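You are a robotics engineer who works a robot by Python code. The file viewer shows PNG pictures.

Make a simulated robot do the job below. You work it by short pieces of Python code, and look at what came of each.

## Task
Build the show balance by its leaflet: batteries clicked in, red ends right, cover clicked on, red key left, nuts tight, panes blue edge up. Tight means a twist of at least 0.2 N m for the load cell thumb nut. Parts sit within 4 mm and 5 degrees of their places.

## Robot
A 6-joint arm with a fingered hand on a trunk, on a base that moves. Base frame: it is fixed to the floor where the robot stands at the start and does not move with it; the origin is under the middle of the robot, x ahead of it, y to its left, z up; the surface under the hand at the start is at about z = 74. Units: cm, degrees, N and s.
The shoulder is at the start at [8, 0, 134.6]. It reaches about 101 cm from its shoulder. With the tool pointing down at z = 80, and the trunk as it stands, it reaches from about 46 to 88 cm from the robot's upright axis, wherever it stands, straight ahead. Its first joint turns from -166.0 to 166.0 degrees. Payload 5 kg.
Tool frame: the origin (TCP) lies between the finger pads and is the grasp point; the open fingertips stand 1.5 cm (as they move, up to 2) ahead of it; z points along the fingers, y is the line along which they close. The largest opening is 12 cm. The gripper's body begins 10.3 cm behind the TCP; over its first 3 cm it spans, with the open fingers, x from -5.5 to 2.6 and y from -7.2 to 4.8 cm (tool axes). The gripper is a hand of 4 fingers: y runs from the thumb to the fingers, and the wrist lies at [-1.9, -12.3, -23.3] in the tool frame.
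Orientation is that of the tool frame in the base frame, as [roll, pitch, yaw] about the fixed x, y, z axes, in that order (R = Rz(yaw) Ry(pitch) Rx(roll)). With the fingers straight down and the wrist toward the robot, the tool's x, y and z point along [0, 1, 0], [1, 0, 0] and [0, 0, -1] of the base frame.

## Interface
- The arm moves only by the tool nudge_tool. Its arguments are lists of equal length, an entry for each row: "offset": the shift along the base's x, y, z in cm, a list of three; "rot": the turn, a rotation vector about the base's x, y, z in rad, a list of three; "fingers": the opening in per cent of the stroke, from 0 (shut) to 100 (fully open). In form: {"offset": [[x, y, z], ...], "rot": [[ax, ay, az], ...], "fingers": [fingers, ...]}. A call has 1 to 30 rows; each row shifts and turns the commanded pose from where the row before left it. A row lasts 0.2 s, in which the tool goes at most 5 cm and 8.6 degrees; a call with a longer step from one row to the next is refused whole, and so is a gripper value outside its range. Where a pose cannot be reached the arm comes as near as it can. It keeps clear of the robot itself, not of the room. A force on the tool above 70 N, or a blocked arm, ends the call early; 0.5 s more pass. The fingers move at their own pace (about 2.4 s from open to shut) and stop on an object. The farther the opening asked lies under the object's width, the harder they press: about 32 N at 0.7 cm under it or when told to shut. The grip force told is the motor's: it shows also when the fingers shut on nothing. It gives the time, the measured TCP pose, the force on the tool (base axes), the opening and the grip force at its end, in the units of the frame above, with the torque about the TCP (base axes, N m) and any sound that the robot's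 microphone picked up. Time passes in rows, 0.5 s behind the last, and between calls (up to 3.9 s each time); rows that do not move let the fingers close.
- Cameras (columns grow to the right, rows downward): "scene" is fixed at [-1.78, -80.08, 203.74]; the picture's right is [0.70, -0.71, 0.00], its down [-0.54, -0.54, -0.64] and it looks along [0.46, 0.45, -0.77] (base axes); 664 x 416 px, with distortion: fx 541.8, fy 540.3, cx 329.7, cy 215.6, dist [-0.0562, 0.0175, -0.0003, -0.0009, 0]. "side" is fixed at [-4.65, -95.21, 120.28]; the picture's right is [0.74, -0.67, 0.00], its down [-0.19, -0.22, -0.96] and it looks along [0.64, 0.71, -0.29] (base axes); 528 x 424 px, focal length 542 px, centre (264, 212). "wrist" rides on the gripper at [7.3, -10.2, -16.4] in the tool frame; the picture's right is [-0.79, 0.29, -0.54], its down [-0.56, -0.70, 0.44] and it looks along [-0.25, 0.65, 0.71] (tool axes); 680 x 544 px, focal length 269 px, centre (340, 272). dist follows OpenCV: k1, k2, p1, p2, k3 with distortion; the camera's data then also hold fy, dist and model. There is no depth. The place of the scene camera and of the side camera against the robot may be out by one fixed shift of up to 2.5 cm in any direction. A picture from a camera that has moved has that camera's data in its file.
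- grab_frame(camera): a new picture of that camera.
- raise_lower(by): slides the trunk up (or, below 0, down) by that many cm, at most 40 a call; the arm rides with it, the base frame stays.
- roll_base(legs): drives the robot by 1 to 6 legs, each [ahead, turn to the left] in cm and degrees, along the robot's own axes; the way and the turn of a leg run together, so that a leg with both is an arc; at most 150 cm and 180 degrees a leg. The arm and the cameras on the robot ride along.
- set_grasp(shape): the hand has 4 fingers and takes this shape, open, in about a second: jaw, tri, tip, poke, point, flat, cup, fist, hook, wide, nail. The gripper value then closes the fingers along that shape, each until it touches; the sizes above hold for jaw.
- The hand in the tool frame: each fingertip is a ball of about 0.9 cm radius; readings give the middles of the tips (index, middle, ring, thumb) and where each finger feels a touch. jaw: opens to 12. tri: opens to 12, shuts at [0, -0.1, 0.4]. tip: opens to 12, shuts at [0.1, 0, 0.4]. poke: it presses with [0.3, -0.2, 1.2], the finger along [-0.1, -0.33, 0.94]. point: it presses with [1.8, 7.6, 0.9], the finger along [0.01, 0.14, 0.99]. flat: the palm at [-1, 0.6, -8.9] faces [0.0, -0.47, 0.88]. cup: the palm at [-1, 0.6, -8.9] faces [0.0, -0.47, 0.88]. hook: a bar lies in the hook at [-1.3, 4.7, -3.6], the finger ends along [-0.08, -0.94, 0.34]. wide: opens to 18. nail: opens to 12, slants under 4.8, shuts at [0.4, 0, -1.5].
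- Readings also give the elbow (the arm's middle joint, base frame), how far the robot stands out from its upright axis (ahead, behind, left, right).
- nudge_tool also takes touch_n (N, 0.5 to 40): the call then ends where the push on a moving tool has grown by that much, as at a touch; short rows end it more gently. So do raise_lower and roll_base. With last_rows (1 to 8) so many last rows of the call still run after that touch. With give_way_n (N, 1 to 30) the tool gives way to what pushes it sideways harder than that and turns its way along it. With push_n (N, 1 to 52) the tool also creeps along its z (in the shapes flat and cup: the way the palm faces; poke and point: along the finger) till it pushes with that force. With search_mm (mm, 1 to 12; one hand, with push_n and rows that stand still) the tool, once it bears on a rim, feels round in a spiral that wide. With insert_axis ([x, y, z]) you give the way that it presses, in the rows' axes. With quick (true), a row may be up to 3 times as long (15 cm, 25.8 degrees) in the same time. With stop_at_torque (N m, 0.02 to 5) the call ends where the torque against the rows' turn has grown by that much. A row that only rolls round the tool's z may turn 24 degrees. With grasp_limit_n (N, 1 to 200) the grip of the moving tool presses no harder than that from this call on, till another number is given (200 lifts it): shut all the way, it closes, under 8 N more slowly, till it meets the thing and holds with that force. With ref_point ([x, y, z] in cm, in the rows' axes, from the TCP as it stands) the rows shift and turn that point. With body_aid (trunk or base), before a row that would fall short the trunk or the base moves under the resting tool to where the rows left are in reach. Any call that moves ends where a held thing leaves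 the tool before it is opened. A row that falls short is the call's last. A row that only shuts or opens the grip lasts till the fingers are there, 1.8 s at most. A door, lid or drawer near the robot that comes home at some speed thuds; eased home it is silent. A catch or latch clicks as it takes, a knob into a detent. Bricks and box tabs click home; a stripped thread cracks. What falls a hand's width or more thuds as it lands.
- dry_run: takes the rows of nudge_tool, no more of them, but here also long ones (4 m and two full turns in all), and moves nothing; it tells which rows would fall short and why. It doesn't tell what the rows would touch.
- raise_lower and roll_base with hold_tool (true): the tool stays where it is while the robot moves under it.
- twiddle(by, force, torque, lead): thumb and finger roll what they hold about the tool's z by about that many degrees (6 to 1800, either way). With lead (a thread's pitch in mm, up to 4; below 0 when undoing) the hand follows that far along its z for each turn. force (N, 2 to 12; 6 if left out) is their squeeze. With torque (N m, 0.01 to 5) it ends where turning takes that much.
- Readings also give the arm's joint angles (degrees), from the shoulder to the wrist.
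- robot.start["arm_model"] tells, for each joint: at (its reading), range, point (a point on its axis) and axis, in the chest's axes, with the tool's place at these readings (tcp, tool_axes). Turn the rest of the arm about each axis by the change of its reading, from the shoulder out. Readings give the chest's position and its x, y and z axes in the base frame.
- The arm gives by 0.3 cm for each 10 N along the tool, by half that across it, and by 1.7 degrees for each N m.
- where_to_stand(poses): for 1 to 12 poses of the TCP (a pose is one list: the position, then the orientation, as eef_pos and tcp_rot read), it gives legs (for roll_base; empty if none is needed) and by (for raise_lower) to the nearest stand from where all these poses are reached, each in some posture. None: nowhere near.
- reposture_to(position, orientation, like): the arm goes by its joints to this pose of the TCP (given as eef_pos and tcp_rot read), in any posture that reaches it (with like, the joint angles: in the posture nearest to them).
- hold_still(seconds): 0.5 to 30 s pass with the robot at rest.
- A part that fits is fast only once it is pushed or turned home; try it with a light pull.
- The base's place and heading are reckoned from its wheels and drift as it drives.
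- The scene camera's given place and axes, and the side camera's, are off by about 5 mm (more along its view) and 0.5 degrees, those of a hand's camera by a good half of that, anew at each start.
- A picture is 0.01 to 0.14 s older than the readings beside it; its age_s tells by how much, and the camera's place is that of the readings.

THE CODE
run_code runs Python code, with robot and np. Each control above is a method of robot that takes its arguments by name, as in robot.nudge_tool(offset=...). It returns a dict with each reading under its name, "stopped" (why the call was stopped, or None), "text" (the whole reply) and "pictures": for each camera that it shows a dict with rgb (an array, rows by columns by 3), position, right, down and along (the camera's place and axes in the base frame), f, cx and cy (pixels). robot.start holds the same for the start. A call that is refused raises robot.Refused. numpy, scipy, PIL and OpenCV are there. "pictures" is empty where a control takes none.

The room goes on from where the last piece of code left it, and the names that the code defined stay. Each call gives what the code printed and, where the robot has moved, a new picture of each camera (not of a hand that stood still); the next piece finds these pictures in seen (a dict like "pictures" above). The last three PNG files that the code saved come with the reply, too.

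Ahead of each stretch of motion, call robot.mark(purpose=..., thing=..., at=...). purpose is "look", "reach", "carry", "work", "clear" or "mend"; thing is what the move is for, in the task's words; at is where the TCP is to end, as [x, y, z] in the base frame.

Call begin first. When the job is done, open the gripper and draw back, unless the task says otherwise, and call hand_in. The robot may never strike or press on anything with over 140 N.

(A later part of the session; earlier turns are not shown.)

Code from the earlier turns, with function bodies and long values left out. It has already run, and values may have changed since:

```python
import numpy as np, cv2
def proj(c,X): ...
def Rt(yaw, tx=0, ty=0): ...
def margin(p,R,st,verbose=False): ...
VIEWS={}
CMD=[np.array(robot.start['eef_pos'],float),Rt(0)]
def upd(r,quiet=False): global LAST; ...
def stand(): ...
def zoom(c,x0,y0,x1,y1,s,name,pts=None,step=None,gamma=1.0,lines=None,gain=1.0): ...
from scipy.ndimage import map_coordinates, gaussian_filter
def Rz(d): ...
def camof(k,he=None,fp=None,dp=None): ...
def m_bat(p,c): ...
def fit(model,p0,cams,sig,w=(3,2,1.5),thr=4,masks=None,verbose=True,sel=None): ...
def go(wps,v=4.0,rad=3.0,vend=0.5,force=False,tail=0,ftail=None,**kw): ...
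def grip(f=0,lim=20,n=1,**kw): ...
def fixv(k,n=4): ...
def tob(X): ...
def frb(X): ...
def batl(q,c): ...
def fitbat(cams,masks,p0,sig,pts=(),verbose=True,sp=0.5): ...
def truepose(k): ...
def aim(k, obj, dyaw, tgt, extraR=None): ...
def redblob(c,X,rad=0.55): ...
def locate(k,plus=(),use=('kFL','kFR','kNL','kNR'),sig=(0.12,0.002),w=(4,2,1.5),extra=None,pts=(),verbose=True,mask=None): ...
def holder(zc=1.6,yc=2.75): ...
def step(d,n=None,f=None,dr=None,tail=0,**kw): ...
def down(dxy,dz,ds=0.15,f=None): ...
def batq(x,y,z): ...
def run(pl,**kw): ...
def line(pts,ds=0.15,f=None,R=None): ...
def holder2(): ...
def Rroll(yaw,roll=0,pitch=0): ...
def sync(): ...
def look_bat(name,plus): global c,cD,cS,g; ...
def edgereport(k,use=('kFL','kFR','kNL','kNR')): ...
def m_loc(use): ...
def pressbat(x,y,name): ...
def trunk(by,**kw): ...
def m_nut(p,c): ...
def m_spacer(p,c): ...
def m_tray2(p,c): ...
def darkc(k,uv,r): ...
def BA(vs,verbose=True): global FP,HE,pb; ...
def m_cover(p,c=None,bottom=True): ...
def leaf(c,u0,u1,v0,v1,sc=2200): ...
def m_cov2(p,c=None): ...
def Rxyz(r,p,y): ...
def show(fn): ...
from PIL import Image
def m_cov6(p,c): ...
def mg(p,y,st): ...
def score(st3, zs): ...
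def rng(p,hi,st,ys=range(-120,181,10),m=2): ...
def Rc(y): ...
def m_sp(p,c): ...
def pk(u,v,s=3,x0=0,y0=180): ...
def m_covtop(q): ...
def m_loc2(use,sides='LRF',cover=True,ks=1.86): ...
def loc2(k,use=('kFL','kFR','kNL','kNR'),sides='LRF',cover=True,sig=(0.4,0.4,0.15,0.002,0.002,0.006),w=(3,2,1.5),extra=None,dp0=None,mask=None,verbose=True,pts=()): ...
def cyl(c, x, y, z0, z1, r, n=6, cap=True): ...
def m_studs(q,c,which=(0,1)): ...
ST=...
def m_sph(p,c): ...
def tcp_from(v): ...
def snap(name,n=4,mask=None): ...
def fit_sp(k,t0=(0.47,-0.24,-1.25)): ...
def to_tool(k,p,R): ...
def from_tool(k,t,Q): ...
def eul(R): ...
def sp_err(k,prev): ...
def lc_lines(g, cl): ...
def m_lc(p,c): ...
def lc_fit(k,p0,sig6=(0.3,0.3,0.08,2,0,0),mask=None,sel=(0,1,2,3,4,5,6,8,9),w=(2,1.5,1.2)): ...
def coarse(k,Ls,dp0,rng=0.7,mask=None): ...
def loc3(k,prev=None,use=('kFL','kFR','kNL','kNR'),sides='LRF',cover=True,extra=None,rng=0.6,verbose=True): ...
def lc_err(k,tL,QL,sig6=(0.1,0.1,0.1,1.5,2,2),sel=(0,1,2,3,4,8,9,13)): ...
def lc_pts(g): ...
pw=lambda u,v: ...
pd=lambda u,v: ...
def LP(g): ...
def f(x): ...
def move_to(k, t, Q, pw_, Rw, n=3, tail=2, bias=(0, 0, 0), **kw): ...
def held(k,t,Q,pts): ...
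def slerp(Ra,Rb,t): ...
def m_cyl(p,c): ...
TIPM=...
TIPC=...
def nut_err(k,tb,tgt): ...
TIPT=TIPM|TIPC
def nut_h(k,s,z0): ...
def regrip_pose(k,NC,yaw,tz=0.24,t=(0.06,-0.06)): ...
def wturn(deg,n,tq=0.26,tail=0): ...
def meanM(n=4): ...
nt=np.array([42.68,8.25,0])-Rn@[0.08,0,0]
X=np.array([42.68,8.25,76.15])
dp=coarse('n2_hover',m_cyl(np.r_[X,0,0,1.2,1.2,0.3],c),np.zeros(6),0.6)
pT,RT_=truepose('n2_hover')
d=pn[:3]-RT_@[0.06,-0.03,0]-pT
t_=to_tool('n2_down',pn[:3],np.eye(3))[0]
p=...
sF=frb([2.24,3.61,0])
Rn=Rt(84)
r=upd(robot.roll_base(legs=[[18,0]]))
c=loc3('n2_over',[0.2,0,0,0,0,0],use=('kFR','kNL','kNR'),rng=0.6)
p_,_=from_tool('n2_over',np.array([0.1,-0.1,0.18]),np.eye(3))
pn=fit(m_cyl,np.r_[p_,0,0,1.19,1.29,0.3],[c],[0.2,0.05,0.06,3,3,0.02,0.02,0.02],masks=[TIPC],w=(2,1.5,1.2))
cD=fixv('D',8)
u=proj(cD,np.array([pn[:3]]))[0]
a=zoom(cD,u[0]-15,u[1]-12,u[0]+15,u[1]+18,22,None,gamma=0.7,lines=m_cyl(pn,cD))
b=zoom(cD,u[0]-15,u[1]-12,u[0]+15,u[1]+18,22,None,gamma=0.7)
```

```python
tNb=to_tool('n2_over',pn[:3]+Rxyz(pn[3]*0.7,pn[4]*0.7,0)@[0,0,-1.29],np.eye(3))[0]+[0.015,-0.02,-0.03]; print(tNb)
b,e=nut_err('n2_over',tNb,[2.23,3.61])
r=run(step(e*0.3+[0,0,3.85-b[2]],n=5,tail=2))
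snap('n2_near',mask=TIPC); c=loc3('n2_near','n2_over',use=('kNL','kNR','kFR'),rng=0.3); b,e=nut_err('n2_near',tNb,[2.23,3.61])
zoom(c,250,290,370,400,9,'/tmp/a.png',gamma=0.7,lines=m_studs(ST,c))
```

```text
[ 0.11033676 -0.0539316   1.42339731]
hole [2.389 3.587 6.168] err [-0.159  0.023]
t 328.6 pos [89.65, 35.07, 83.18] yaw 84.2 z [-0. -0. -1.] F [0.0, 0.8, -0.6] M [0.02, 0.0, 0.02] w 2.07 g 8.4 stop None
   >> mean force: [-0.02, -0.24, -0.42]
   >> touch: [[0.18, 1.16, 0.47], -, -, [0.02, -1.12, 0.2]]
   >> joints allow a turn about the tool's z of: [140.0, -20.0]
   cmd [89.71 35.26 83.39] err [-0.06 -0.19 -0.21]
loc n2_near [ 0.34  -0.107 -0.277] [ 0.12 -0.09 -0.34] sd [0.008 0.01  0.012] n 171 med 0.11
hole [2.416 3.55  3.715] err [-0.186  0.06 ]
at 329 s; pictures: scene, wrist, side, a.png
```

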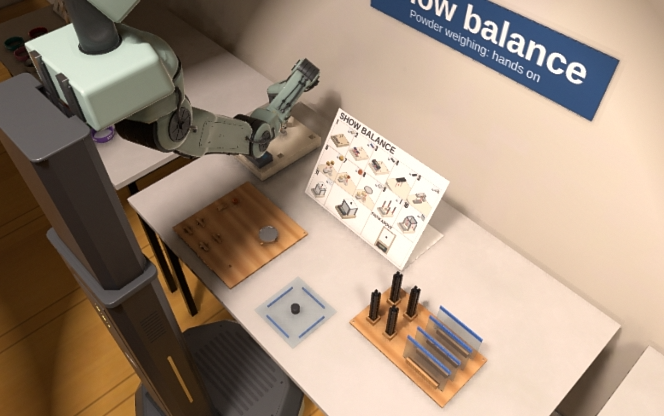

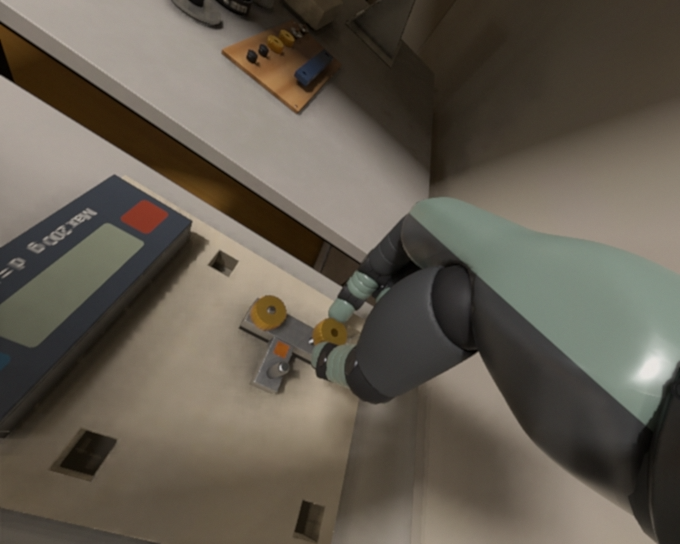

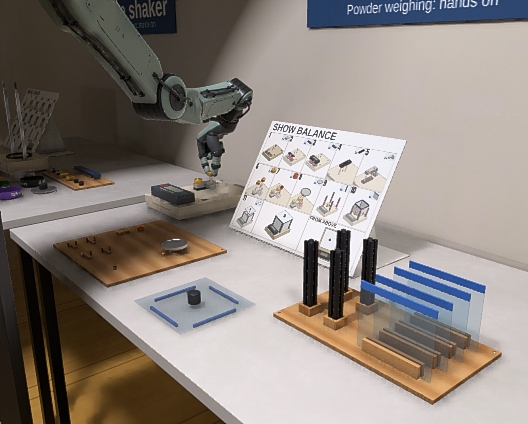

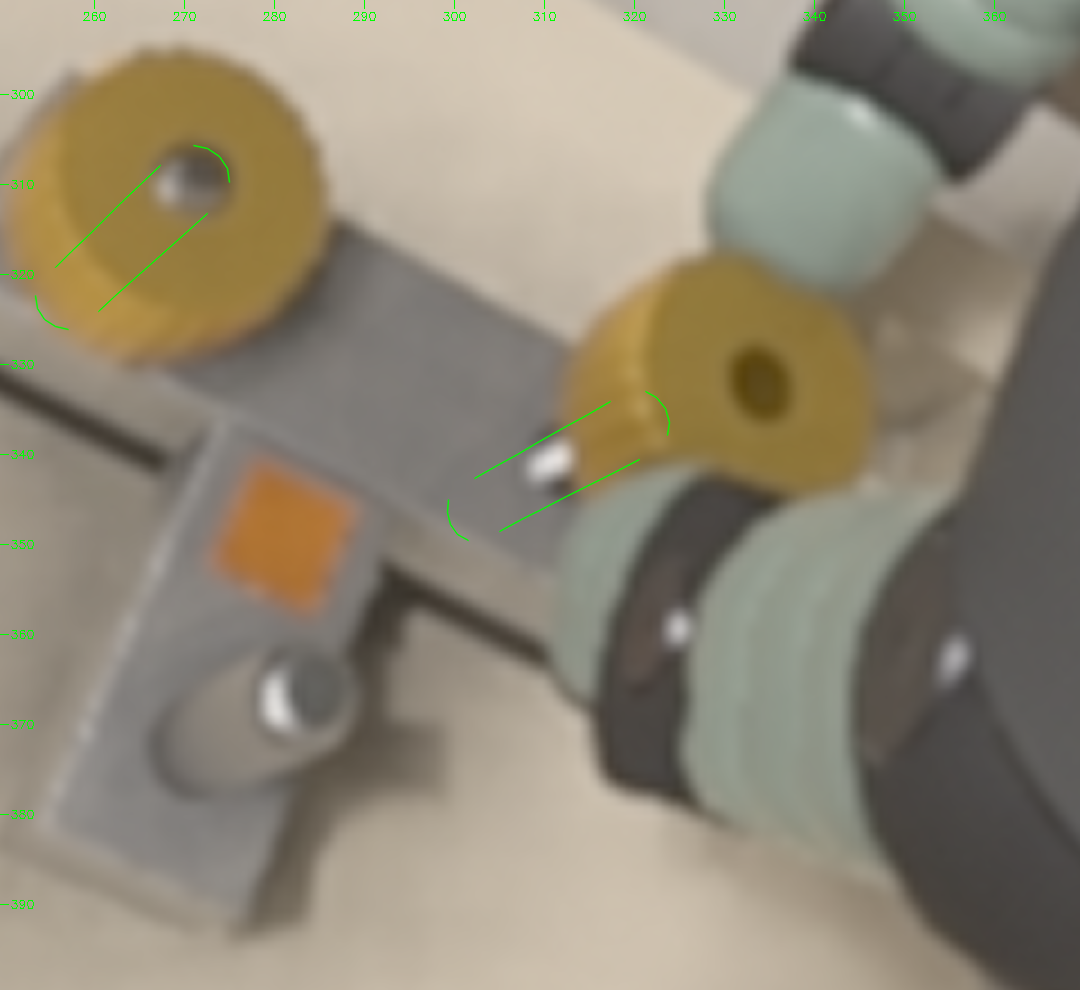

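```python
r=run(step(e+[0,0,-0.06],n=2,tail=1))
snap('n2_near2',mask=TIPC); c=loc3('n2_near2','n2_near',use=('kNL','kNR','kFR'),rng=0.3); b,e=nut_err('n2_near2',tNb,[2.23,3.61])
if np.linalg.norm(e)<0.13:
    r=run(line([e*0.6+[0,0,-0.05],[0,0,-1.6]],ds=0.13),touch_n=2)
    snap('n2_on',mask=TIPC); c=loc3('n2_on','n2_near2',use=('kNL','kNR','kFR'),rng=0.3); b,e=nut_err('n2_on',tNb,[2.23,3.61])
zoom(c,250,290,370,400,9,'/tmp/a.png',gamma=0.7)
```

```text
t 329.3 pos [89.57, 35.02, 83.16] yaw 84.2 z [-0. -0. -1.] F [0.9, 0.3, -0.4] M [-0.01, -0.03, -0.03] w 2.07 g 8.7 stop None
   >> touch: [[0.24, 1.23, 0.53], -, -, [-0.07, -1.26, 0.34]]
   >> joints allow a turn about the tool's z of: [140.0, -20.0]
   cmd [89.53 35.33 83.33] err [ 0.04 -0.31 -0.17]
loc n2_near2 [ 0.393 -0.173 -0.107] [ 0.21 -0.13 -0.32] sd [0.008 0.012 0.012] n 170 med 0.12
hole [2.251 3.603 3.653] err [-0.021  0.007]
t 332.1 pos [89.46, 35.31, 81.89] yaw 84.2 z [-0. -0. -1.] F [0.0, 0.0, -1.4] M [0.04, 0.02, 0.0] w 2.03 g 9.1 stop stopped in row 11: the force on the tool changed by as much as was asked; the commanded pose now lies on the row's line, as far along as the tool got
   >> touch: [[0.36, 1.08, 0.51], -, -, [-0.04, -1.33, 0.27]]
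   >> joints allow a turn about the tool's z of: [140.0, -20.0]
   >> stopped in row 11: the force on the tool changed by as much as was asked; the commanded pose now lies on the row's line, as far along as the tool got
loc n2_on [ 0.398 -0.109 -0.117] [ 0.24 -0.19 -0.28] sd [0.006 0.009 0.012] n 166 med 0.11
hole [2.185 3.648 2.53 ] err [ 0.045 -0.038]
at 332 s; pictures: scene, wrist, side, a.png
```

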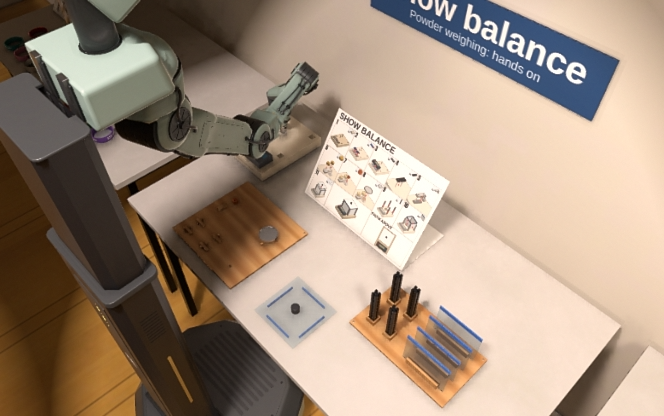

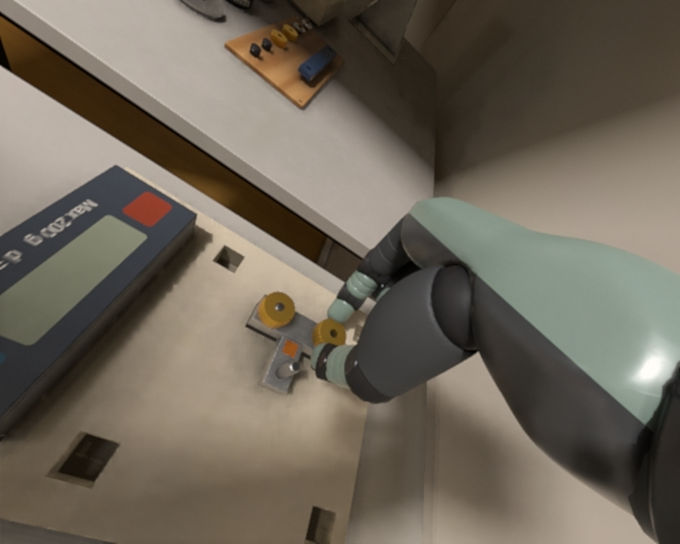

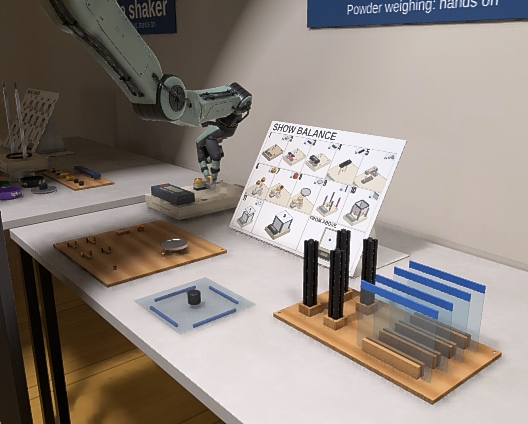

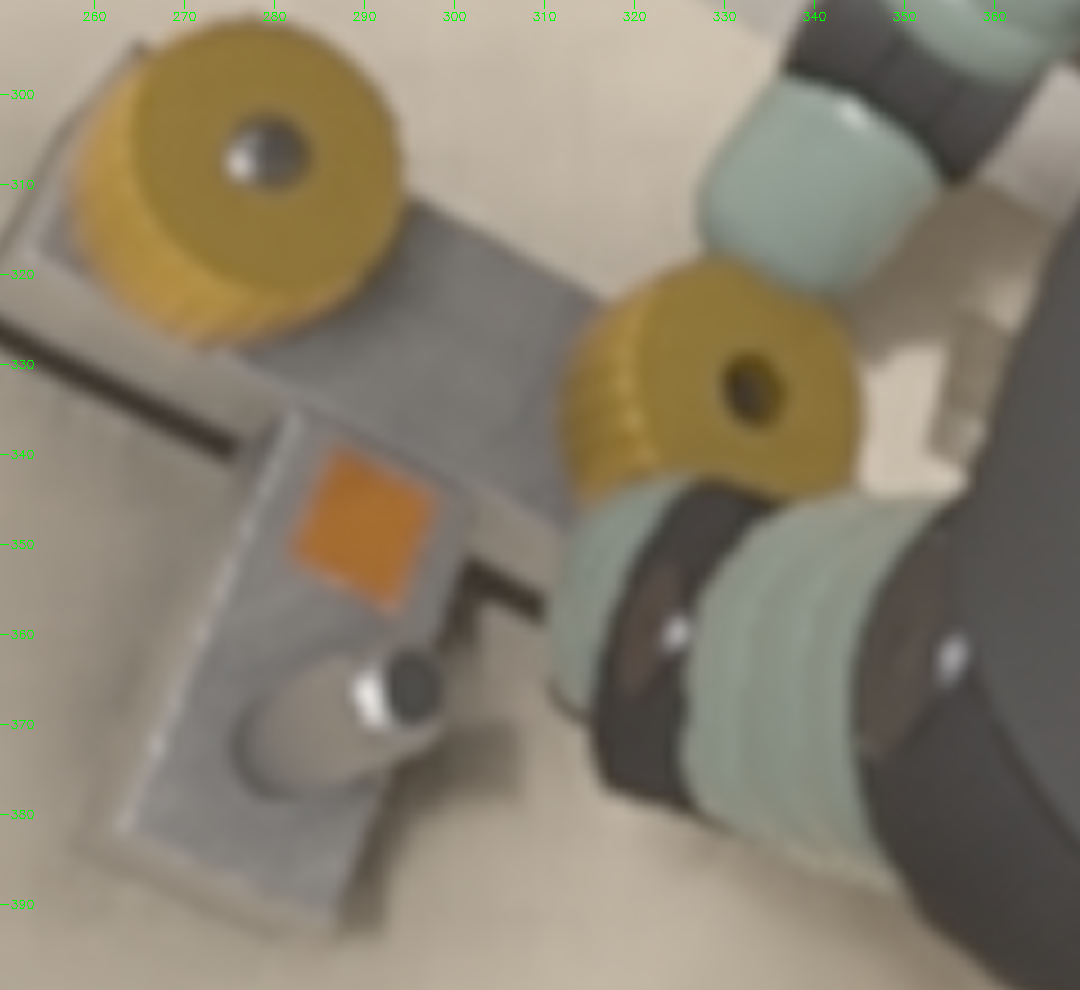

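```python
robot.mark(purpose='work',thing='thumb nut',at=[89.5,35.2,81.4])
r=upd(robot.twiddle(by=1100,force=6,lead=1.7)); print(r['text']); sync()
snap('n2_t1',mask=TIPT); c=loc3('n2_t1','n2_on',use=('kNL','kNR','kFR'),rng=0.3)
def nut_h(k,s,z0):
    c=camof(k); X=frb([s[0],s[1],z0])
    p=fit(m_cyl,np.r_[X,0,0,1.17,1.29,0.3],[c],[0.02,0.02,0.5,0,0,0.02,0.02,0.03],masks=[VIEWS[k]['mask']],w=(3,2,1.5,1.2)); print('nut top',tob(p[:3]).round(3),'tool',to_tool(k,p[:3],np.eye(3))[0].round(2)); return p
pn1=nut_h('n2_t1',[-2.17,3.61],3.3); pn=nut_h('n2_t1',[2.23,3.61],3.3)
zoom(c,250,280,370,400,9,'/tmp/a.png',gamma=0.7)
cD=fixv('D',8); zoom(cD,186,163,222,194,30,'/tmp/b.png',gamma=0.8)
```

```text
t 387.8 pos [89.61, 35.2, 81.66] yaw 53.4 z [-0.007 -0.001 -1.   ] F [0.9, 1.6, 1.1] M [0.0, 0.01, 0.01] w 3.14 g 0.1 stop None
   >> mean force: [1.44, -0.16, 0.15]
   >> touch: [-, -, -, [-0.06, -3.95, -0.48]]
   >> fingers rolled: 1100.0
   >> strokes: 24
time_s: 387.8
eef_pos: [89.61, 35.2, 81.66]
tcp_rot: [-179.7, -0.3, 143.4]
force: [0.9, 1.6, 1.1]
mean force: [1.44, -0.16, 0.15]
moment: [0.0, 0.01, 0.01]
grip_width: 3.14
grasp_force: 0.1
shape: tip
fingertips: [[0.14, 2.33, 0.51], [-1.1, -0.34, -6.59], [-3.26, -0.68, -7.44], [-0.05, -2.51, 0.29]]
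touch: [-, -, -, [-0.06, -3.95, -0.48]]
joint angles: [-24.1, 30.3, 0.0, 68.2, 18.6, -66.5, -31.5]
elbow: [52.95, 9.86, 103.7]
trunk travel left (down, up): [-64.9, 19.1]
robot x, y, heading: [23.15, -0.06, 0.3]
stands out: [73.8, 29.6, 40.0, 33.8]
chest position: [23.05, 0.1, 137.06]
chest axes: [[1.0, 0.0068, -0.0001], [-0.0068, 1.0, -0.0002], [0.0001, 0.0002, 1.0]]
fingers rolled: 1100.0
strokes: 24
loc n2_t1 [ 0.435 -0.245 -0.097] [ 0.17 -0.18 -0.26] sd [0.006 0.012 0.014] n 135 med 0.16
fit [85.507 35.131 81.307  0.     0.     1.15   1.293  0.321] sd [0.018 0.011 0.044 0.    0.    0.006 0.018 0.012] n [48] med [0.18]
nut top [-2.168  3.61   3.312] tool [ 3.72 -2.58  0.33]
fit [89.901 34.908 81.315  0.     0.     1.129  1.299  0.305] sd [0.019 0.011 0.031 0.    0.    0.009 0.02  0.013] n [37] med [0.15]
nut top [2.231 3.608 3.32 ] tool [ 0.07 -0.12  0.31]
at 388 s; pictures: scene, wrist, side, a.png, b.png
```

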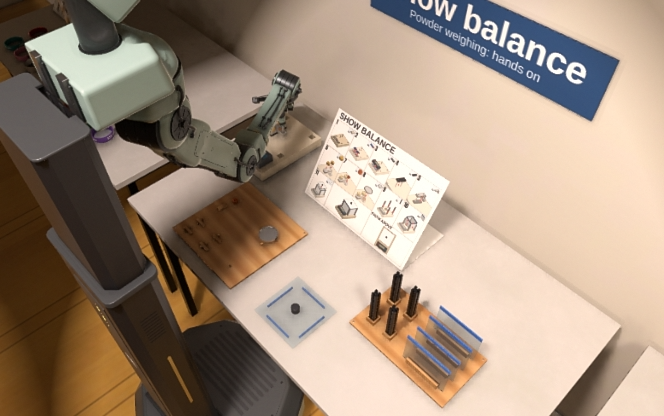

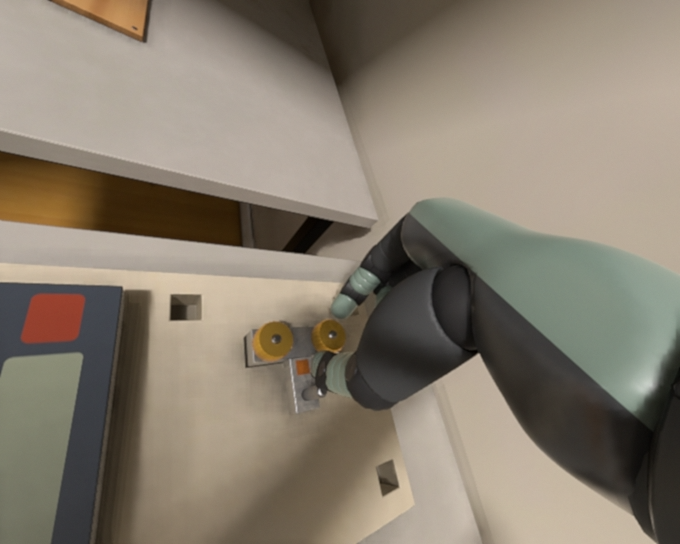

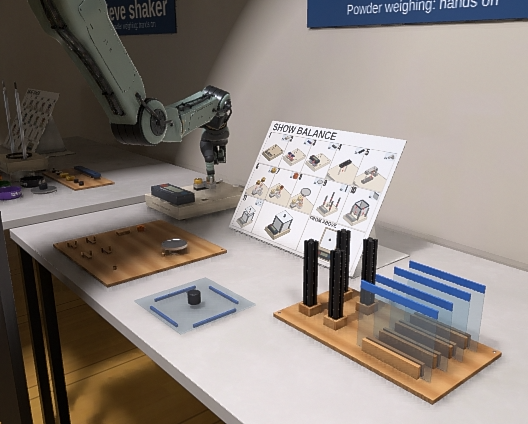

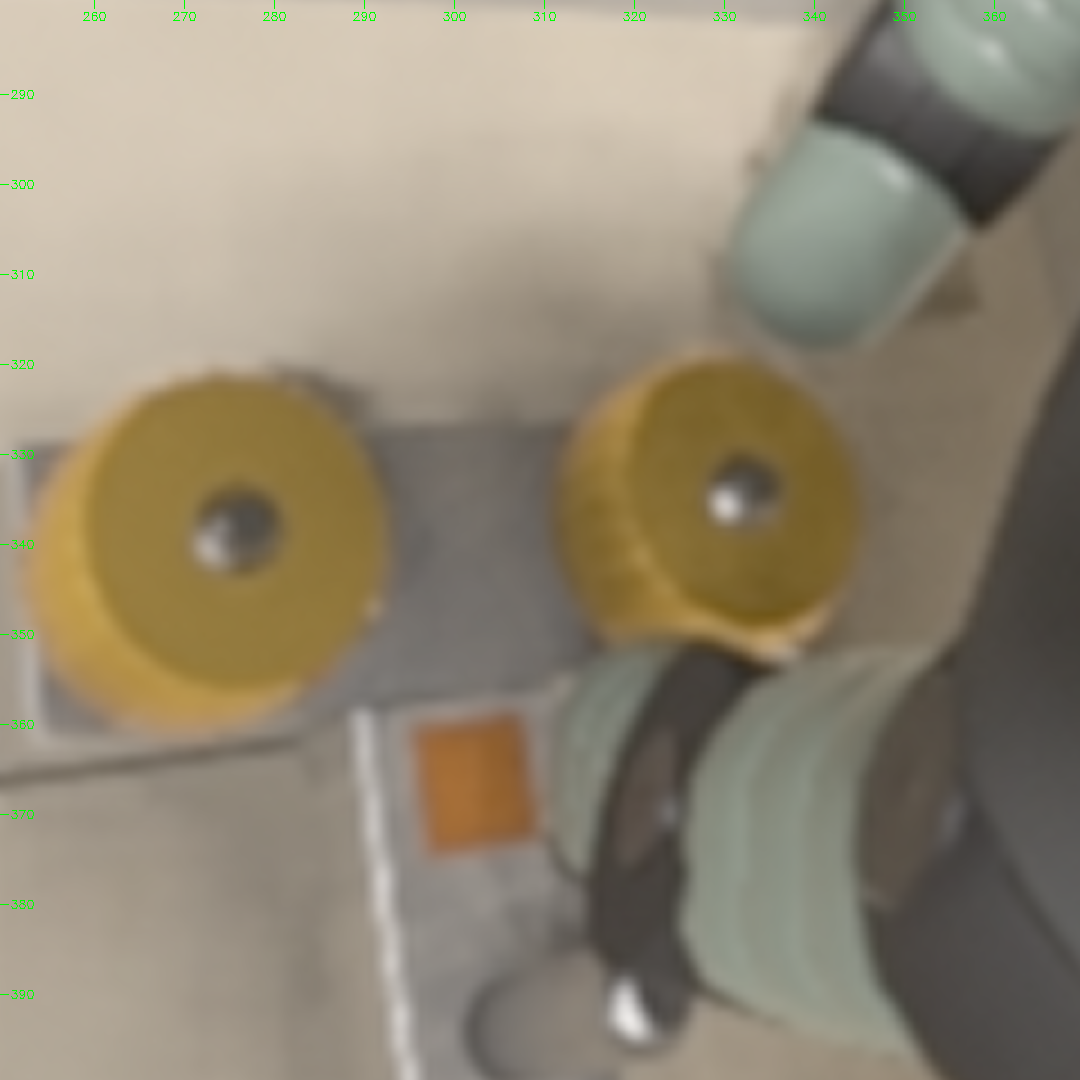

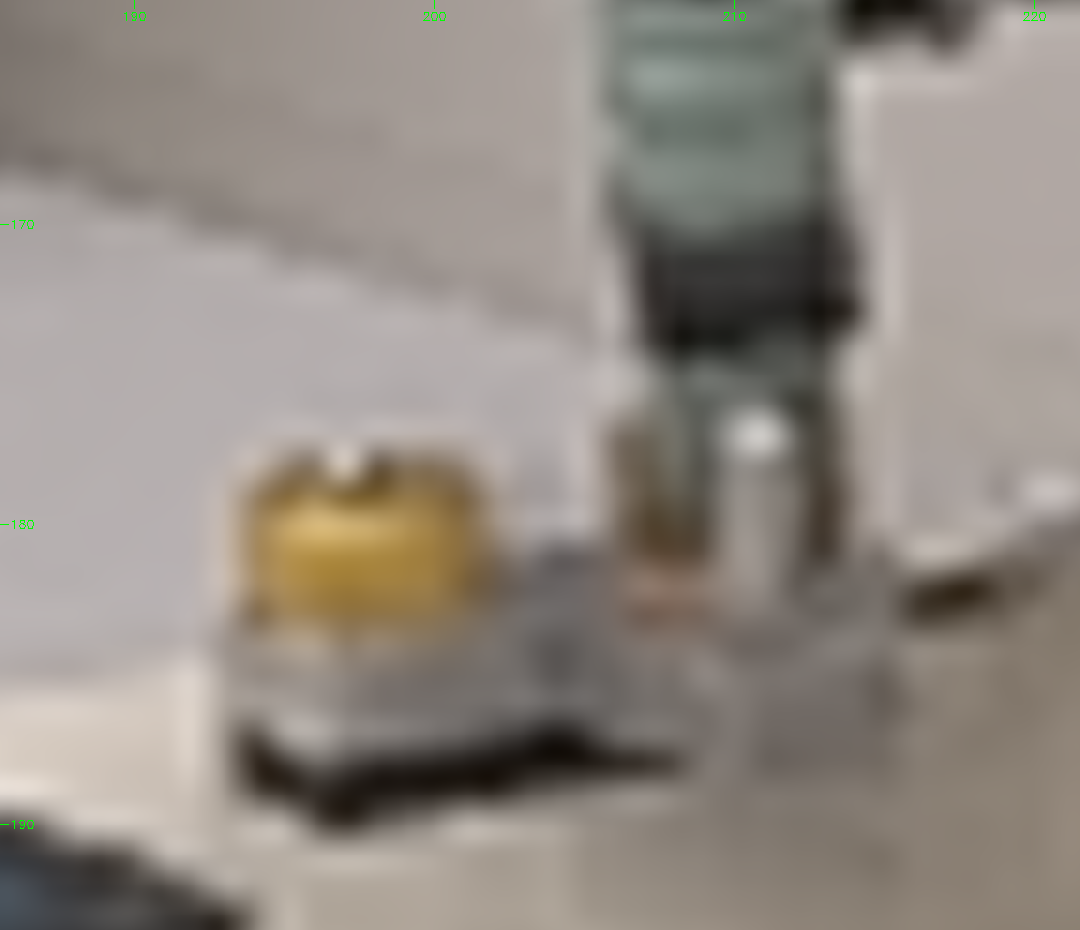

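```python
NF=pn[:3].copy(); NN=pn1[:3].copy()
d,Rn=regrip_pose('n2_t1',NF,89,tz=0.0,t=(0.06,-0.08)); print(d)
p=CMD[0].copy(); Ra=CMD[1]; dxy=d*[1,1,0]; dz=d*[0,0,1]
pl=[(p+dxy*a+dz*b,slerp(Ra,Rn,a),26) for a,b in[(0.15,0),(0.38,0),(0.62,0),(0.85,0),(1,0.3),(1,0.8),(1,1),(1,1)]]
print([round(margin(q[0],q[1],stand()),1) for q in pl])
r=run(pl); snap('n2_g',mask=TIPT); c=loc3('n2_g','n2_t1',use=('kNL','kNR','kFR'),rng=0.3); pn=nut_h('n2_g',[2.23,3.61],3.3); print(r['fingertips'])
zoom(c,270,280,370,400,9,'/tmp/a.png',gamma=0.7)
```

```text
[-0.06632744  0.02133015 -0.31189211]
[np.float64(21.7), np.float64(18.2), np.float64(14.2), np.float64(9.9), np.float64(6.9), np.float64(6.7), np.float64(6.6), np.float64(6.6)]
t 389.8 pos [89.48, 35.21, 81.23] yaw 88.9 z [ 0.007 -0.    -1.   ] F [0.9, 0.0, 0.3] M [0.01, 0.01, 0.01] w 3.14 g 0.1 stop None
   >> joints allow a turn about the tool's z of: [150.0, -10.0]
   cmd [89.54 35.22 81.35] err [-0.06 -0.01 -0.12]
loc n2_g [ 0.437 -0.17  -0.069] [ 0.21 -0.11 -0.22] sd [0.007 0.01  0.012] n 160 med 0.14
fit [89.88  34.927 81.341  0.     0.     1.143  1.292  0.111] sd [0.021 0.025 0.046 0.    0.    0.009 0.018 0.025] n [32] med [0.19]
nut top [2.21  3.626 3.346] tool [ 0.12 -0.08 -0.12]
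[[0.11, 2.38, 0.49], [-1.06, -0.4, -5.63], [-3.35, -0.8, -6.64], [0.0, -2.61, 0.38]]
at 390 s; pictures: scene, wrist, side, a.png
```

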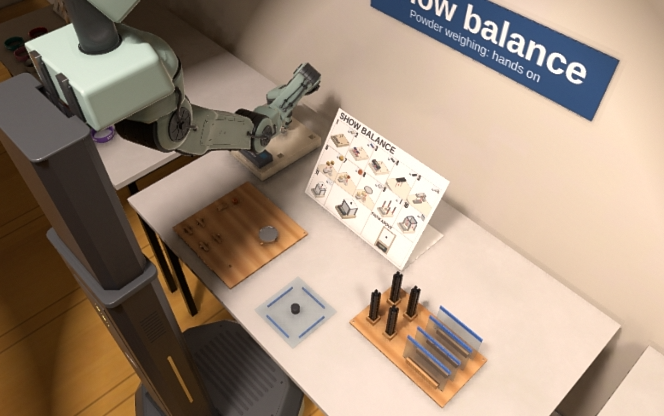

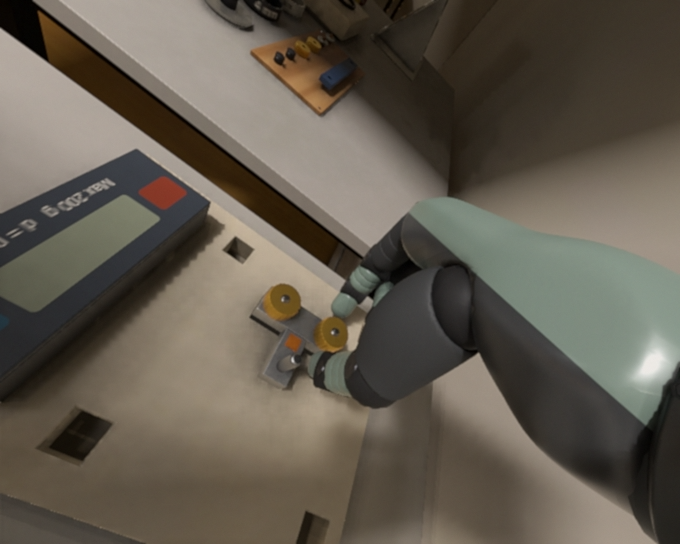

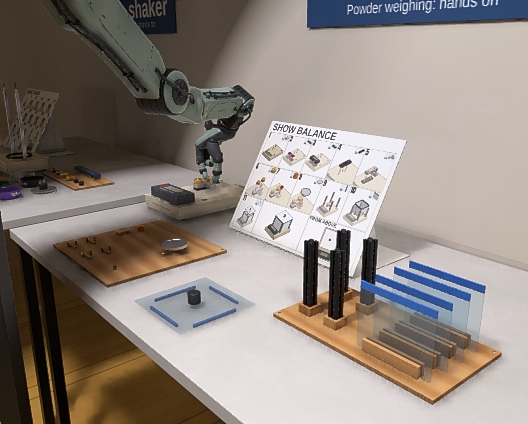

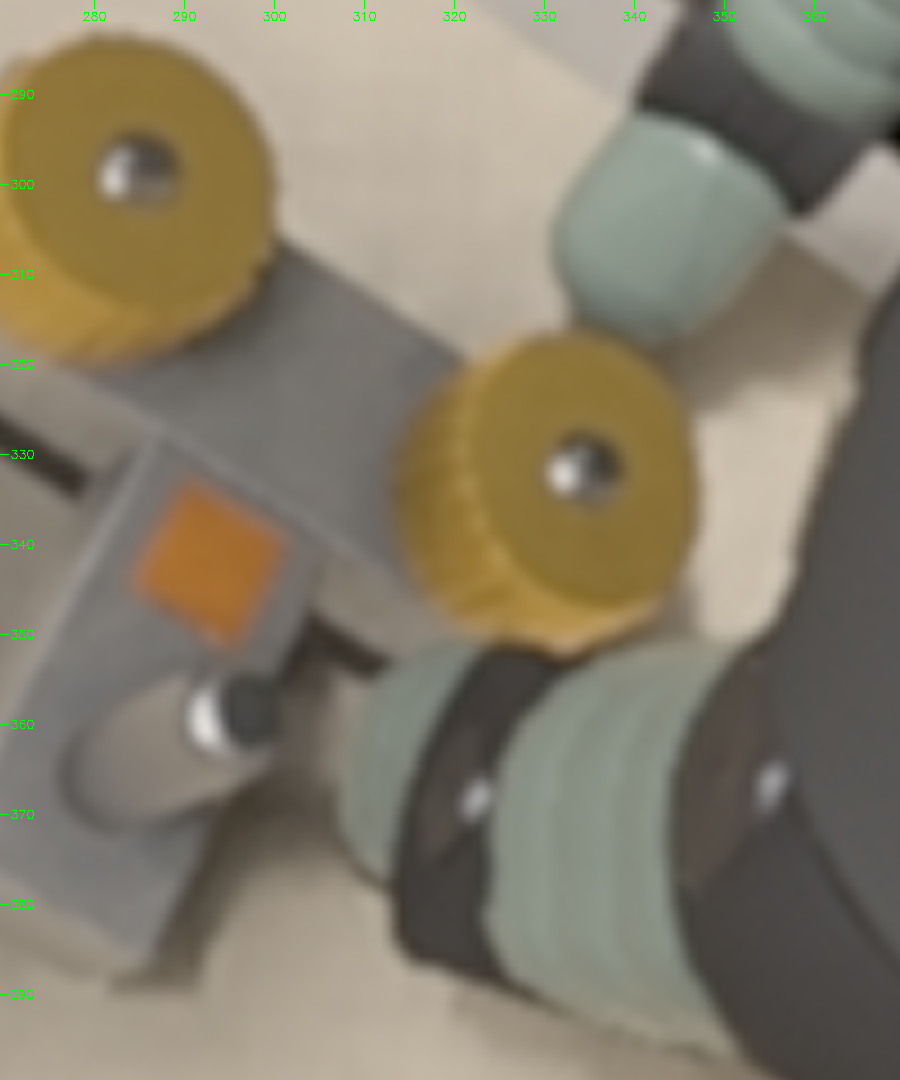

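```python
r=grip(0,16,2)
def wstep(deg,n,tail=1,**kw):
    r=upd(robot.nudge_tool(offset=[[0,0,0]]*(n+tail),rot=[[0,0,-np.radians(deg)/n]]*n+[[0,0,0]]*tail,fingers=[0.0]*(n+tail),**kw),quiet=True)
    CMD[1]=Rz(-deg)@CMD[1]
    print('yaw %.1f'%(r['tcp_rot'][2]-90),'M',r['moment'],'F',r['force'],'tips',r['fingertips'][0],r['fingertips'][3],'touch',r.get('touch'),r['stopped'],[l for l in r['text'].split('\n') if 'heard' in l]); return r
r=wstep(10,4)
if r['moment'][2]<0.24 and not r['stopped']: r=wstep(6,3)
```

```text
t 391.1 pos [89.68, 35.1, 81.29] yaw 88.8 z [ 0.007 -0.    -1.   ] F [0.4, -2.8, 0.1] M [0.02, -0.02, -0.04] w 1.94 g 16.3 stop None
   >> mean force: [0.19, -0.79, 0.1]
   >> touch: [[0.19, 1.17, 0.47], -, -, [0.01, -1.29, 0.36]]
   >> joints allow a turn about the tool's z of: [150.0, -10.0]
[[0.15, 1.82, 0.48], [-1.1, -0.39, -6.17], [-3.23, -0.83, -7.09], [0.01, -2.03, 0.49]]
yaw 78.8 M [-0.06, 0.01, 0.03] F [-3.5, -2.2, 0.5] tips [0.15, 1.68, 0.59] [-0.22, -2.05, 0.31] touch [[0.25, 1.05, 0.51], None, None, [-0.23, -1.33, 0.46]] None []
yaw 73.0 M [-0.01, 0.03, 0.09] F [-1.1, -2.2, 0.5] tips [0.21, 1.77, 0.41] [-0.22, -2.05, 0.31] touch [[0.16, 1.12, 0.38], None, None, [-0.19, -1.33, 0.36]] None []
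at 393 s; pictures: scene, wrist, side
```

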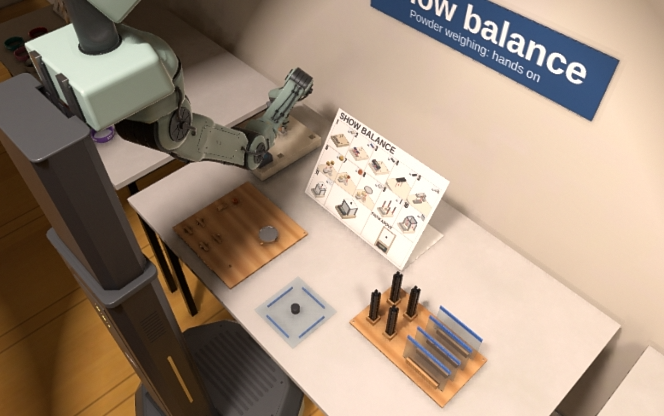

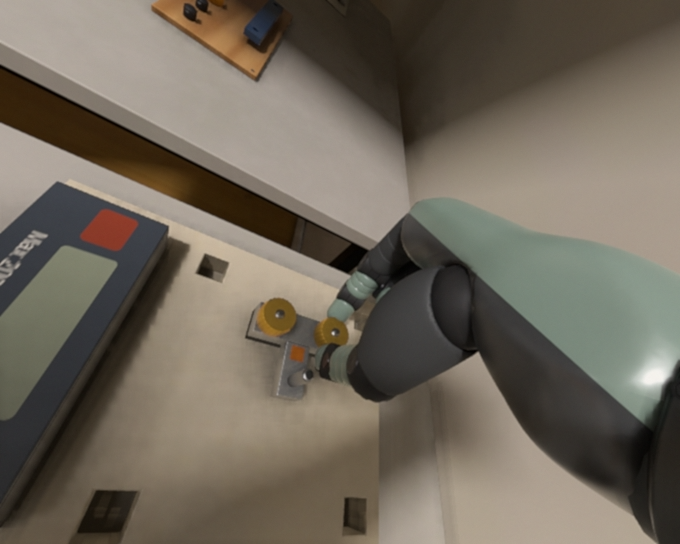

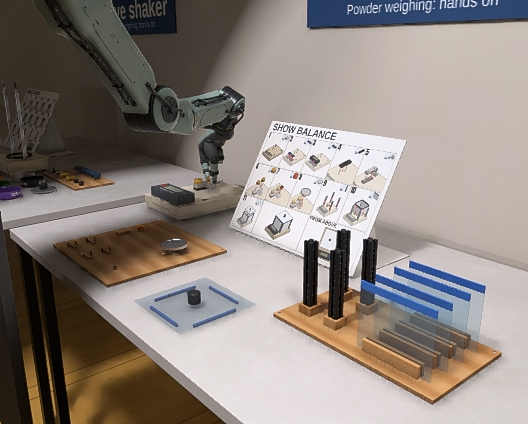

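```python
def back(yaw,f=25):
    Ra=CMD[1].copy(); Rb=Rt(yaw); p=CMD[0].copy()
    pl=[(p,Ra,f)]+[(p,slerp(Ra,Rb,a),f) for a in(0.22,0.5,0.78,1)]
    return run(pl)
print(margin(CMD[0],Rt(96),stand()))
r=back(96); r=grip(0,18,1)
r=wstep(16,5)
if r['moment'][2]<0.24 and not r['stopped']: r=wstep(6,2)
if r['moment'][2]<0.24 and not r['stopped']: r=wstep(5,2)
```

```text
2.4504800477050424
t 395.5 pos [89.58, 35.12, 81.31] yaw 95.9 z [ 0.006  0.009 -1.   ] F [-0.4, -0.1, 0.2] M [0.0, 0.0, -0.04] w 2.75 g 0.1 stop None
   >> joints allow a turn about the tool's z of: [150.0, 0.0]
   cmd [89.54 35.22 81.35] err [ 0.04 -0.1  -0.04]
t 396.8 pos [89.61, 35.39, 81.26] yaw 96.0 z [ 0.006  0.009 -1.   ] F [-0.2, -0.1, 0.3] M [0.0, -0.02, 0.04] w 1.82 g 18.1 stop None
   >> mean force: [0.09, 0.35, 0.06]
   >> touch: [[0.01, 1.11, 0.49], -, -, [0.04, -1.3, 0.26]]
   >> joints allow a turn about the tool's z of: [150.0, 0.0]
[[0.26, 1.71, 0.52], [-1.06, -0.47, -6.27], [-3.32, -0.77, -7.13], [-0.06, -1.96, 0.35]]
yaw 80.1 M [0.06, 0.02, 0.1] F [0.9, 1.8, 0.3] tips [0.26, 1.71, 0.52] [-0.23, -2.0, 0.28] touch [[0.21, 1.15, 0.51], None, None, [-0.17, -1.4, 0.36]] None []
yaw 74.2 M [0.03, 0.02, 0.15] F [1.9, 2.0, -0.2] tips [0.26, 1.71, 0.52] [-0.28, -1.89, 0.21] touch [[0.11, 1.06, 0.56], None, None, [-0.32, -1.24, 0.28]] None []
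yaw 69.1 M [0.0, -0.01, 0.14] F [0.8, -1.5, 0.4] tips [0.26, 1.71, 0.52] [-0.21, -1.91, 0.38] touch [[0.11, 1.08, 0.51], None, None, [-0.13, -1.23, 0.27]] None []
at 400 s; pictures: scene, wrist, side
```

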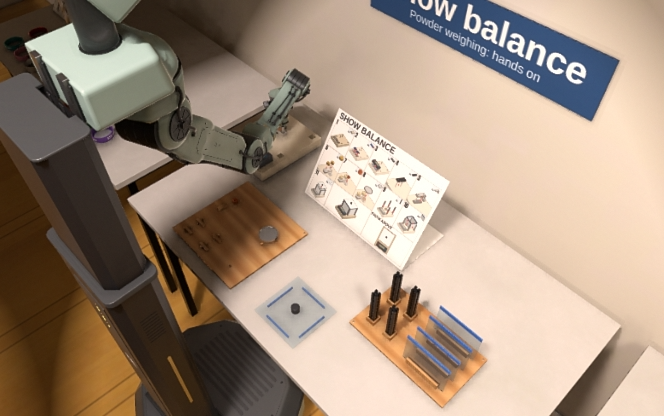

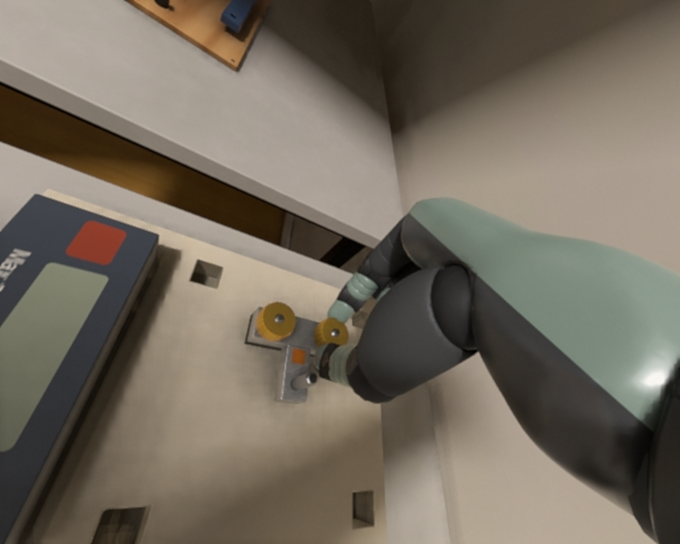

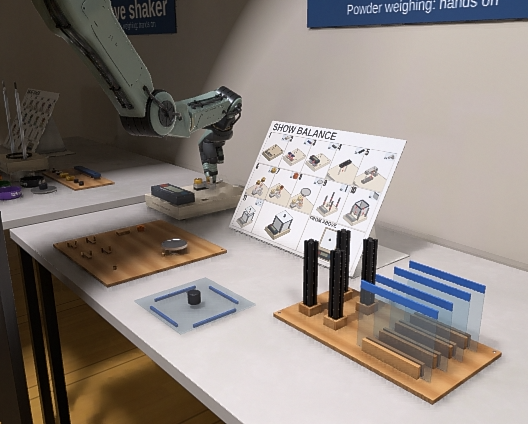

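```python
def stroke(y0=96,lim=20,steps=((16,5),(6,2),(6,2)),goal=0.27):
    back(y0); grip(0,lim,1); Ms=[]
    for a,n in steps:
        r=wstep(a,n); Ms.append(r['moment'][2])
        if r['stopped'] or r['moment'][2]>=goal: break
    return r,Ms
r,Ms=stroke()
```

```text
t 402.0 pos [89.39, 35.22, 81.2] yaw 95.9 z [ 0.006  0.008 -1.   ] F [0.1, 1.1, 0.2] M [0.0, -0.03, 0.02] w 2.92 g 0.1 stop None
   >> joints allow a turn about the tool's z of: [150.0, -10.0]
   cmd [89.54 35.22 81.35] err [-0.15 -0.   -0.15]
t 403.3 pos [89.54, 35.19, 81.27] yaw 95.7 z [ 0.006  0.006 -1.   ] F [-0.4, -2.5, 0.7] M [-0.05, 0.0, 0.03] w 2.05 g 9.9 stop None
   >> mean force: [0.07, -0.37, -0.1]
   >> touch: [[0.09, 1.2, 0.5], -, -, [0.1, -1.32, 0.28]]
   >> joints allow a turn about the tool's z of: [150.0, -10.0]
[[0.24, 1.77, 0.45], [-1.11, -0.48, -6.22], [-3.35, -0.77, -7.08], [0.03, -2.11, 0.3]]
yaw 79.6 M [0.0, -0.01, 0.03] F [0.6, 0.0, 0.7] tips [0.14, 1.74, 0.5] [-0.1, -1.94, 0.24] touch [[0.33, 1.1, 0.47], None, None, [-0.19, -1.35, 0.36]] None []
yaw 74.0 M [0.02, -0.01, 0.09] F [-0.1, 1.2, 0.5] tips [0.14, 1.74, 0.5] [-0.25, -1.94, 0.3] touch [[0.22, 1.03, 0.6], None, None, [-0.18, -1.27, 0.37]] None []
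yaw 68.1 M [0.03, 0.02, 0.15] F [0.5, 1.0, 0.0] tips [0.17, 1.7, 0.36] [-0.27, -1.9, 0.27] touch [[0.06, 1.1, 0.44], None, None, [-0.21, -1.29, 0.35]] None []
at 406 s; pictures: scene, wrist, side
```

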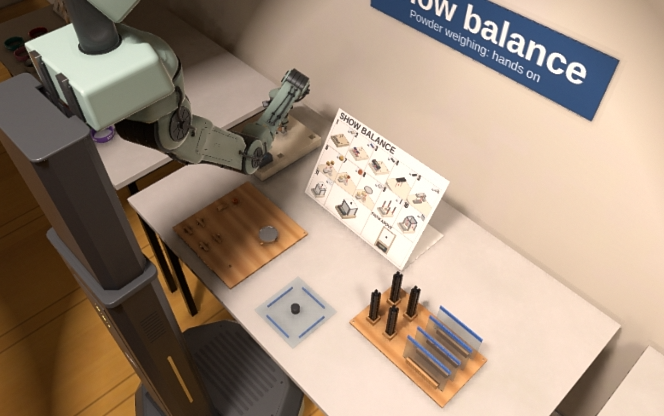

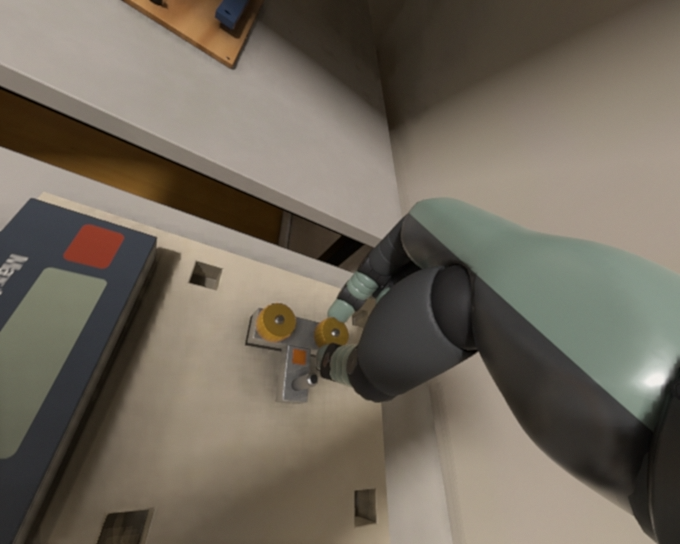

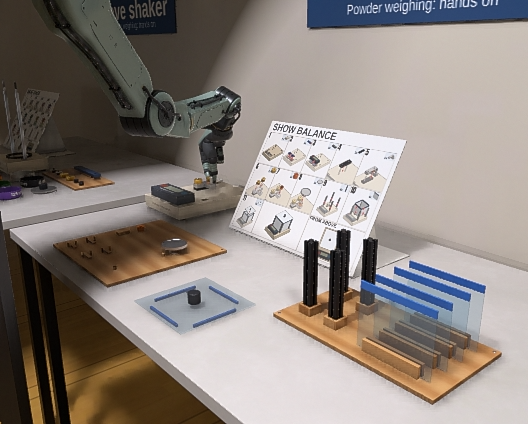

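```python
meanM(3)
snap('n2_s3',n=12,mask=TIPC); c=loc3('n2_s3','n2_g',use=('kNL','kNR','kFR'),rng=0.3)
def unwrap(k,X,r=1.2):
    c=camof(k); th=np.radians(np.arange(0,360,0.5)); zs=np.linspace(-0.15,-1.15,30)
    P=np.array([[X+[r*np.cos(t),r*np.sin(t),z] for t in th] for z in zs]); u=proj(c,P.reshape(-1,3)).reshape(len(zs),len(th),2)
    side=np.stack([map_coordinates(c['f32'][:,:,i],[u[...,1],u[...,0]],order=3) for i in range(3)],-1)
    rs=np.linspace(0.4,1.1,30); P=np.array([[X+[q*np.cos(t),q*np.sin(t),0] for t in th] for q in rs]); u=proj(c,P.reshape(-1,3)).reshape(len(rs),len(th),2)
    top=np.stack([map_coordinates(c['f32'][:,:,i],[u[...,1],u[...,0]],order=3) for i in range(3)],-1)
    im=np.vstack([top,side]).mean(2); hp=im-cv2.GaussianBlur(im,(0,0),sigmaX=14,sigmaY=0.1)
    return np.clip(128+hp*22,0,255).astype(np.uint8)
ims=[unwrap(k,NF) for k in('n2_t1','n2_g','n2_s3')]+[unwrap(k,NN) for k in('n2_t1','n2_g','n2_s3')]
Image.fromarray(cv2.resize(np.vstack([np.vstack([i,np.zeros((3,720),np.uint8)]) for i in ims]),None,fx=2,fy=2.5)).save('/tmp/a.png')
```

```text
M [0.02  0.    0.187] Mz [0.16, 0.21, 0.19] F [0.06, -0.18, 0.62] tips [0.17, 1.7, 0.36] [-0.15, -1.9, 0.26] g 20.5
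loc n2_s3 [ 0.45  -0.183 -0.074] [ 0.11 -0.09 -0.26] sd [0.005 0.01  0.012] n 146 med 0.13
at 408 s; pictures: scene, wrist, side, a.png
```

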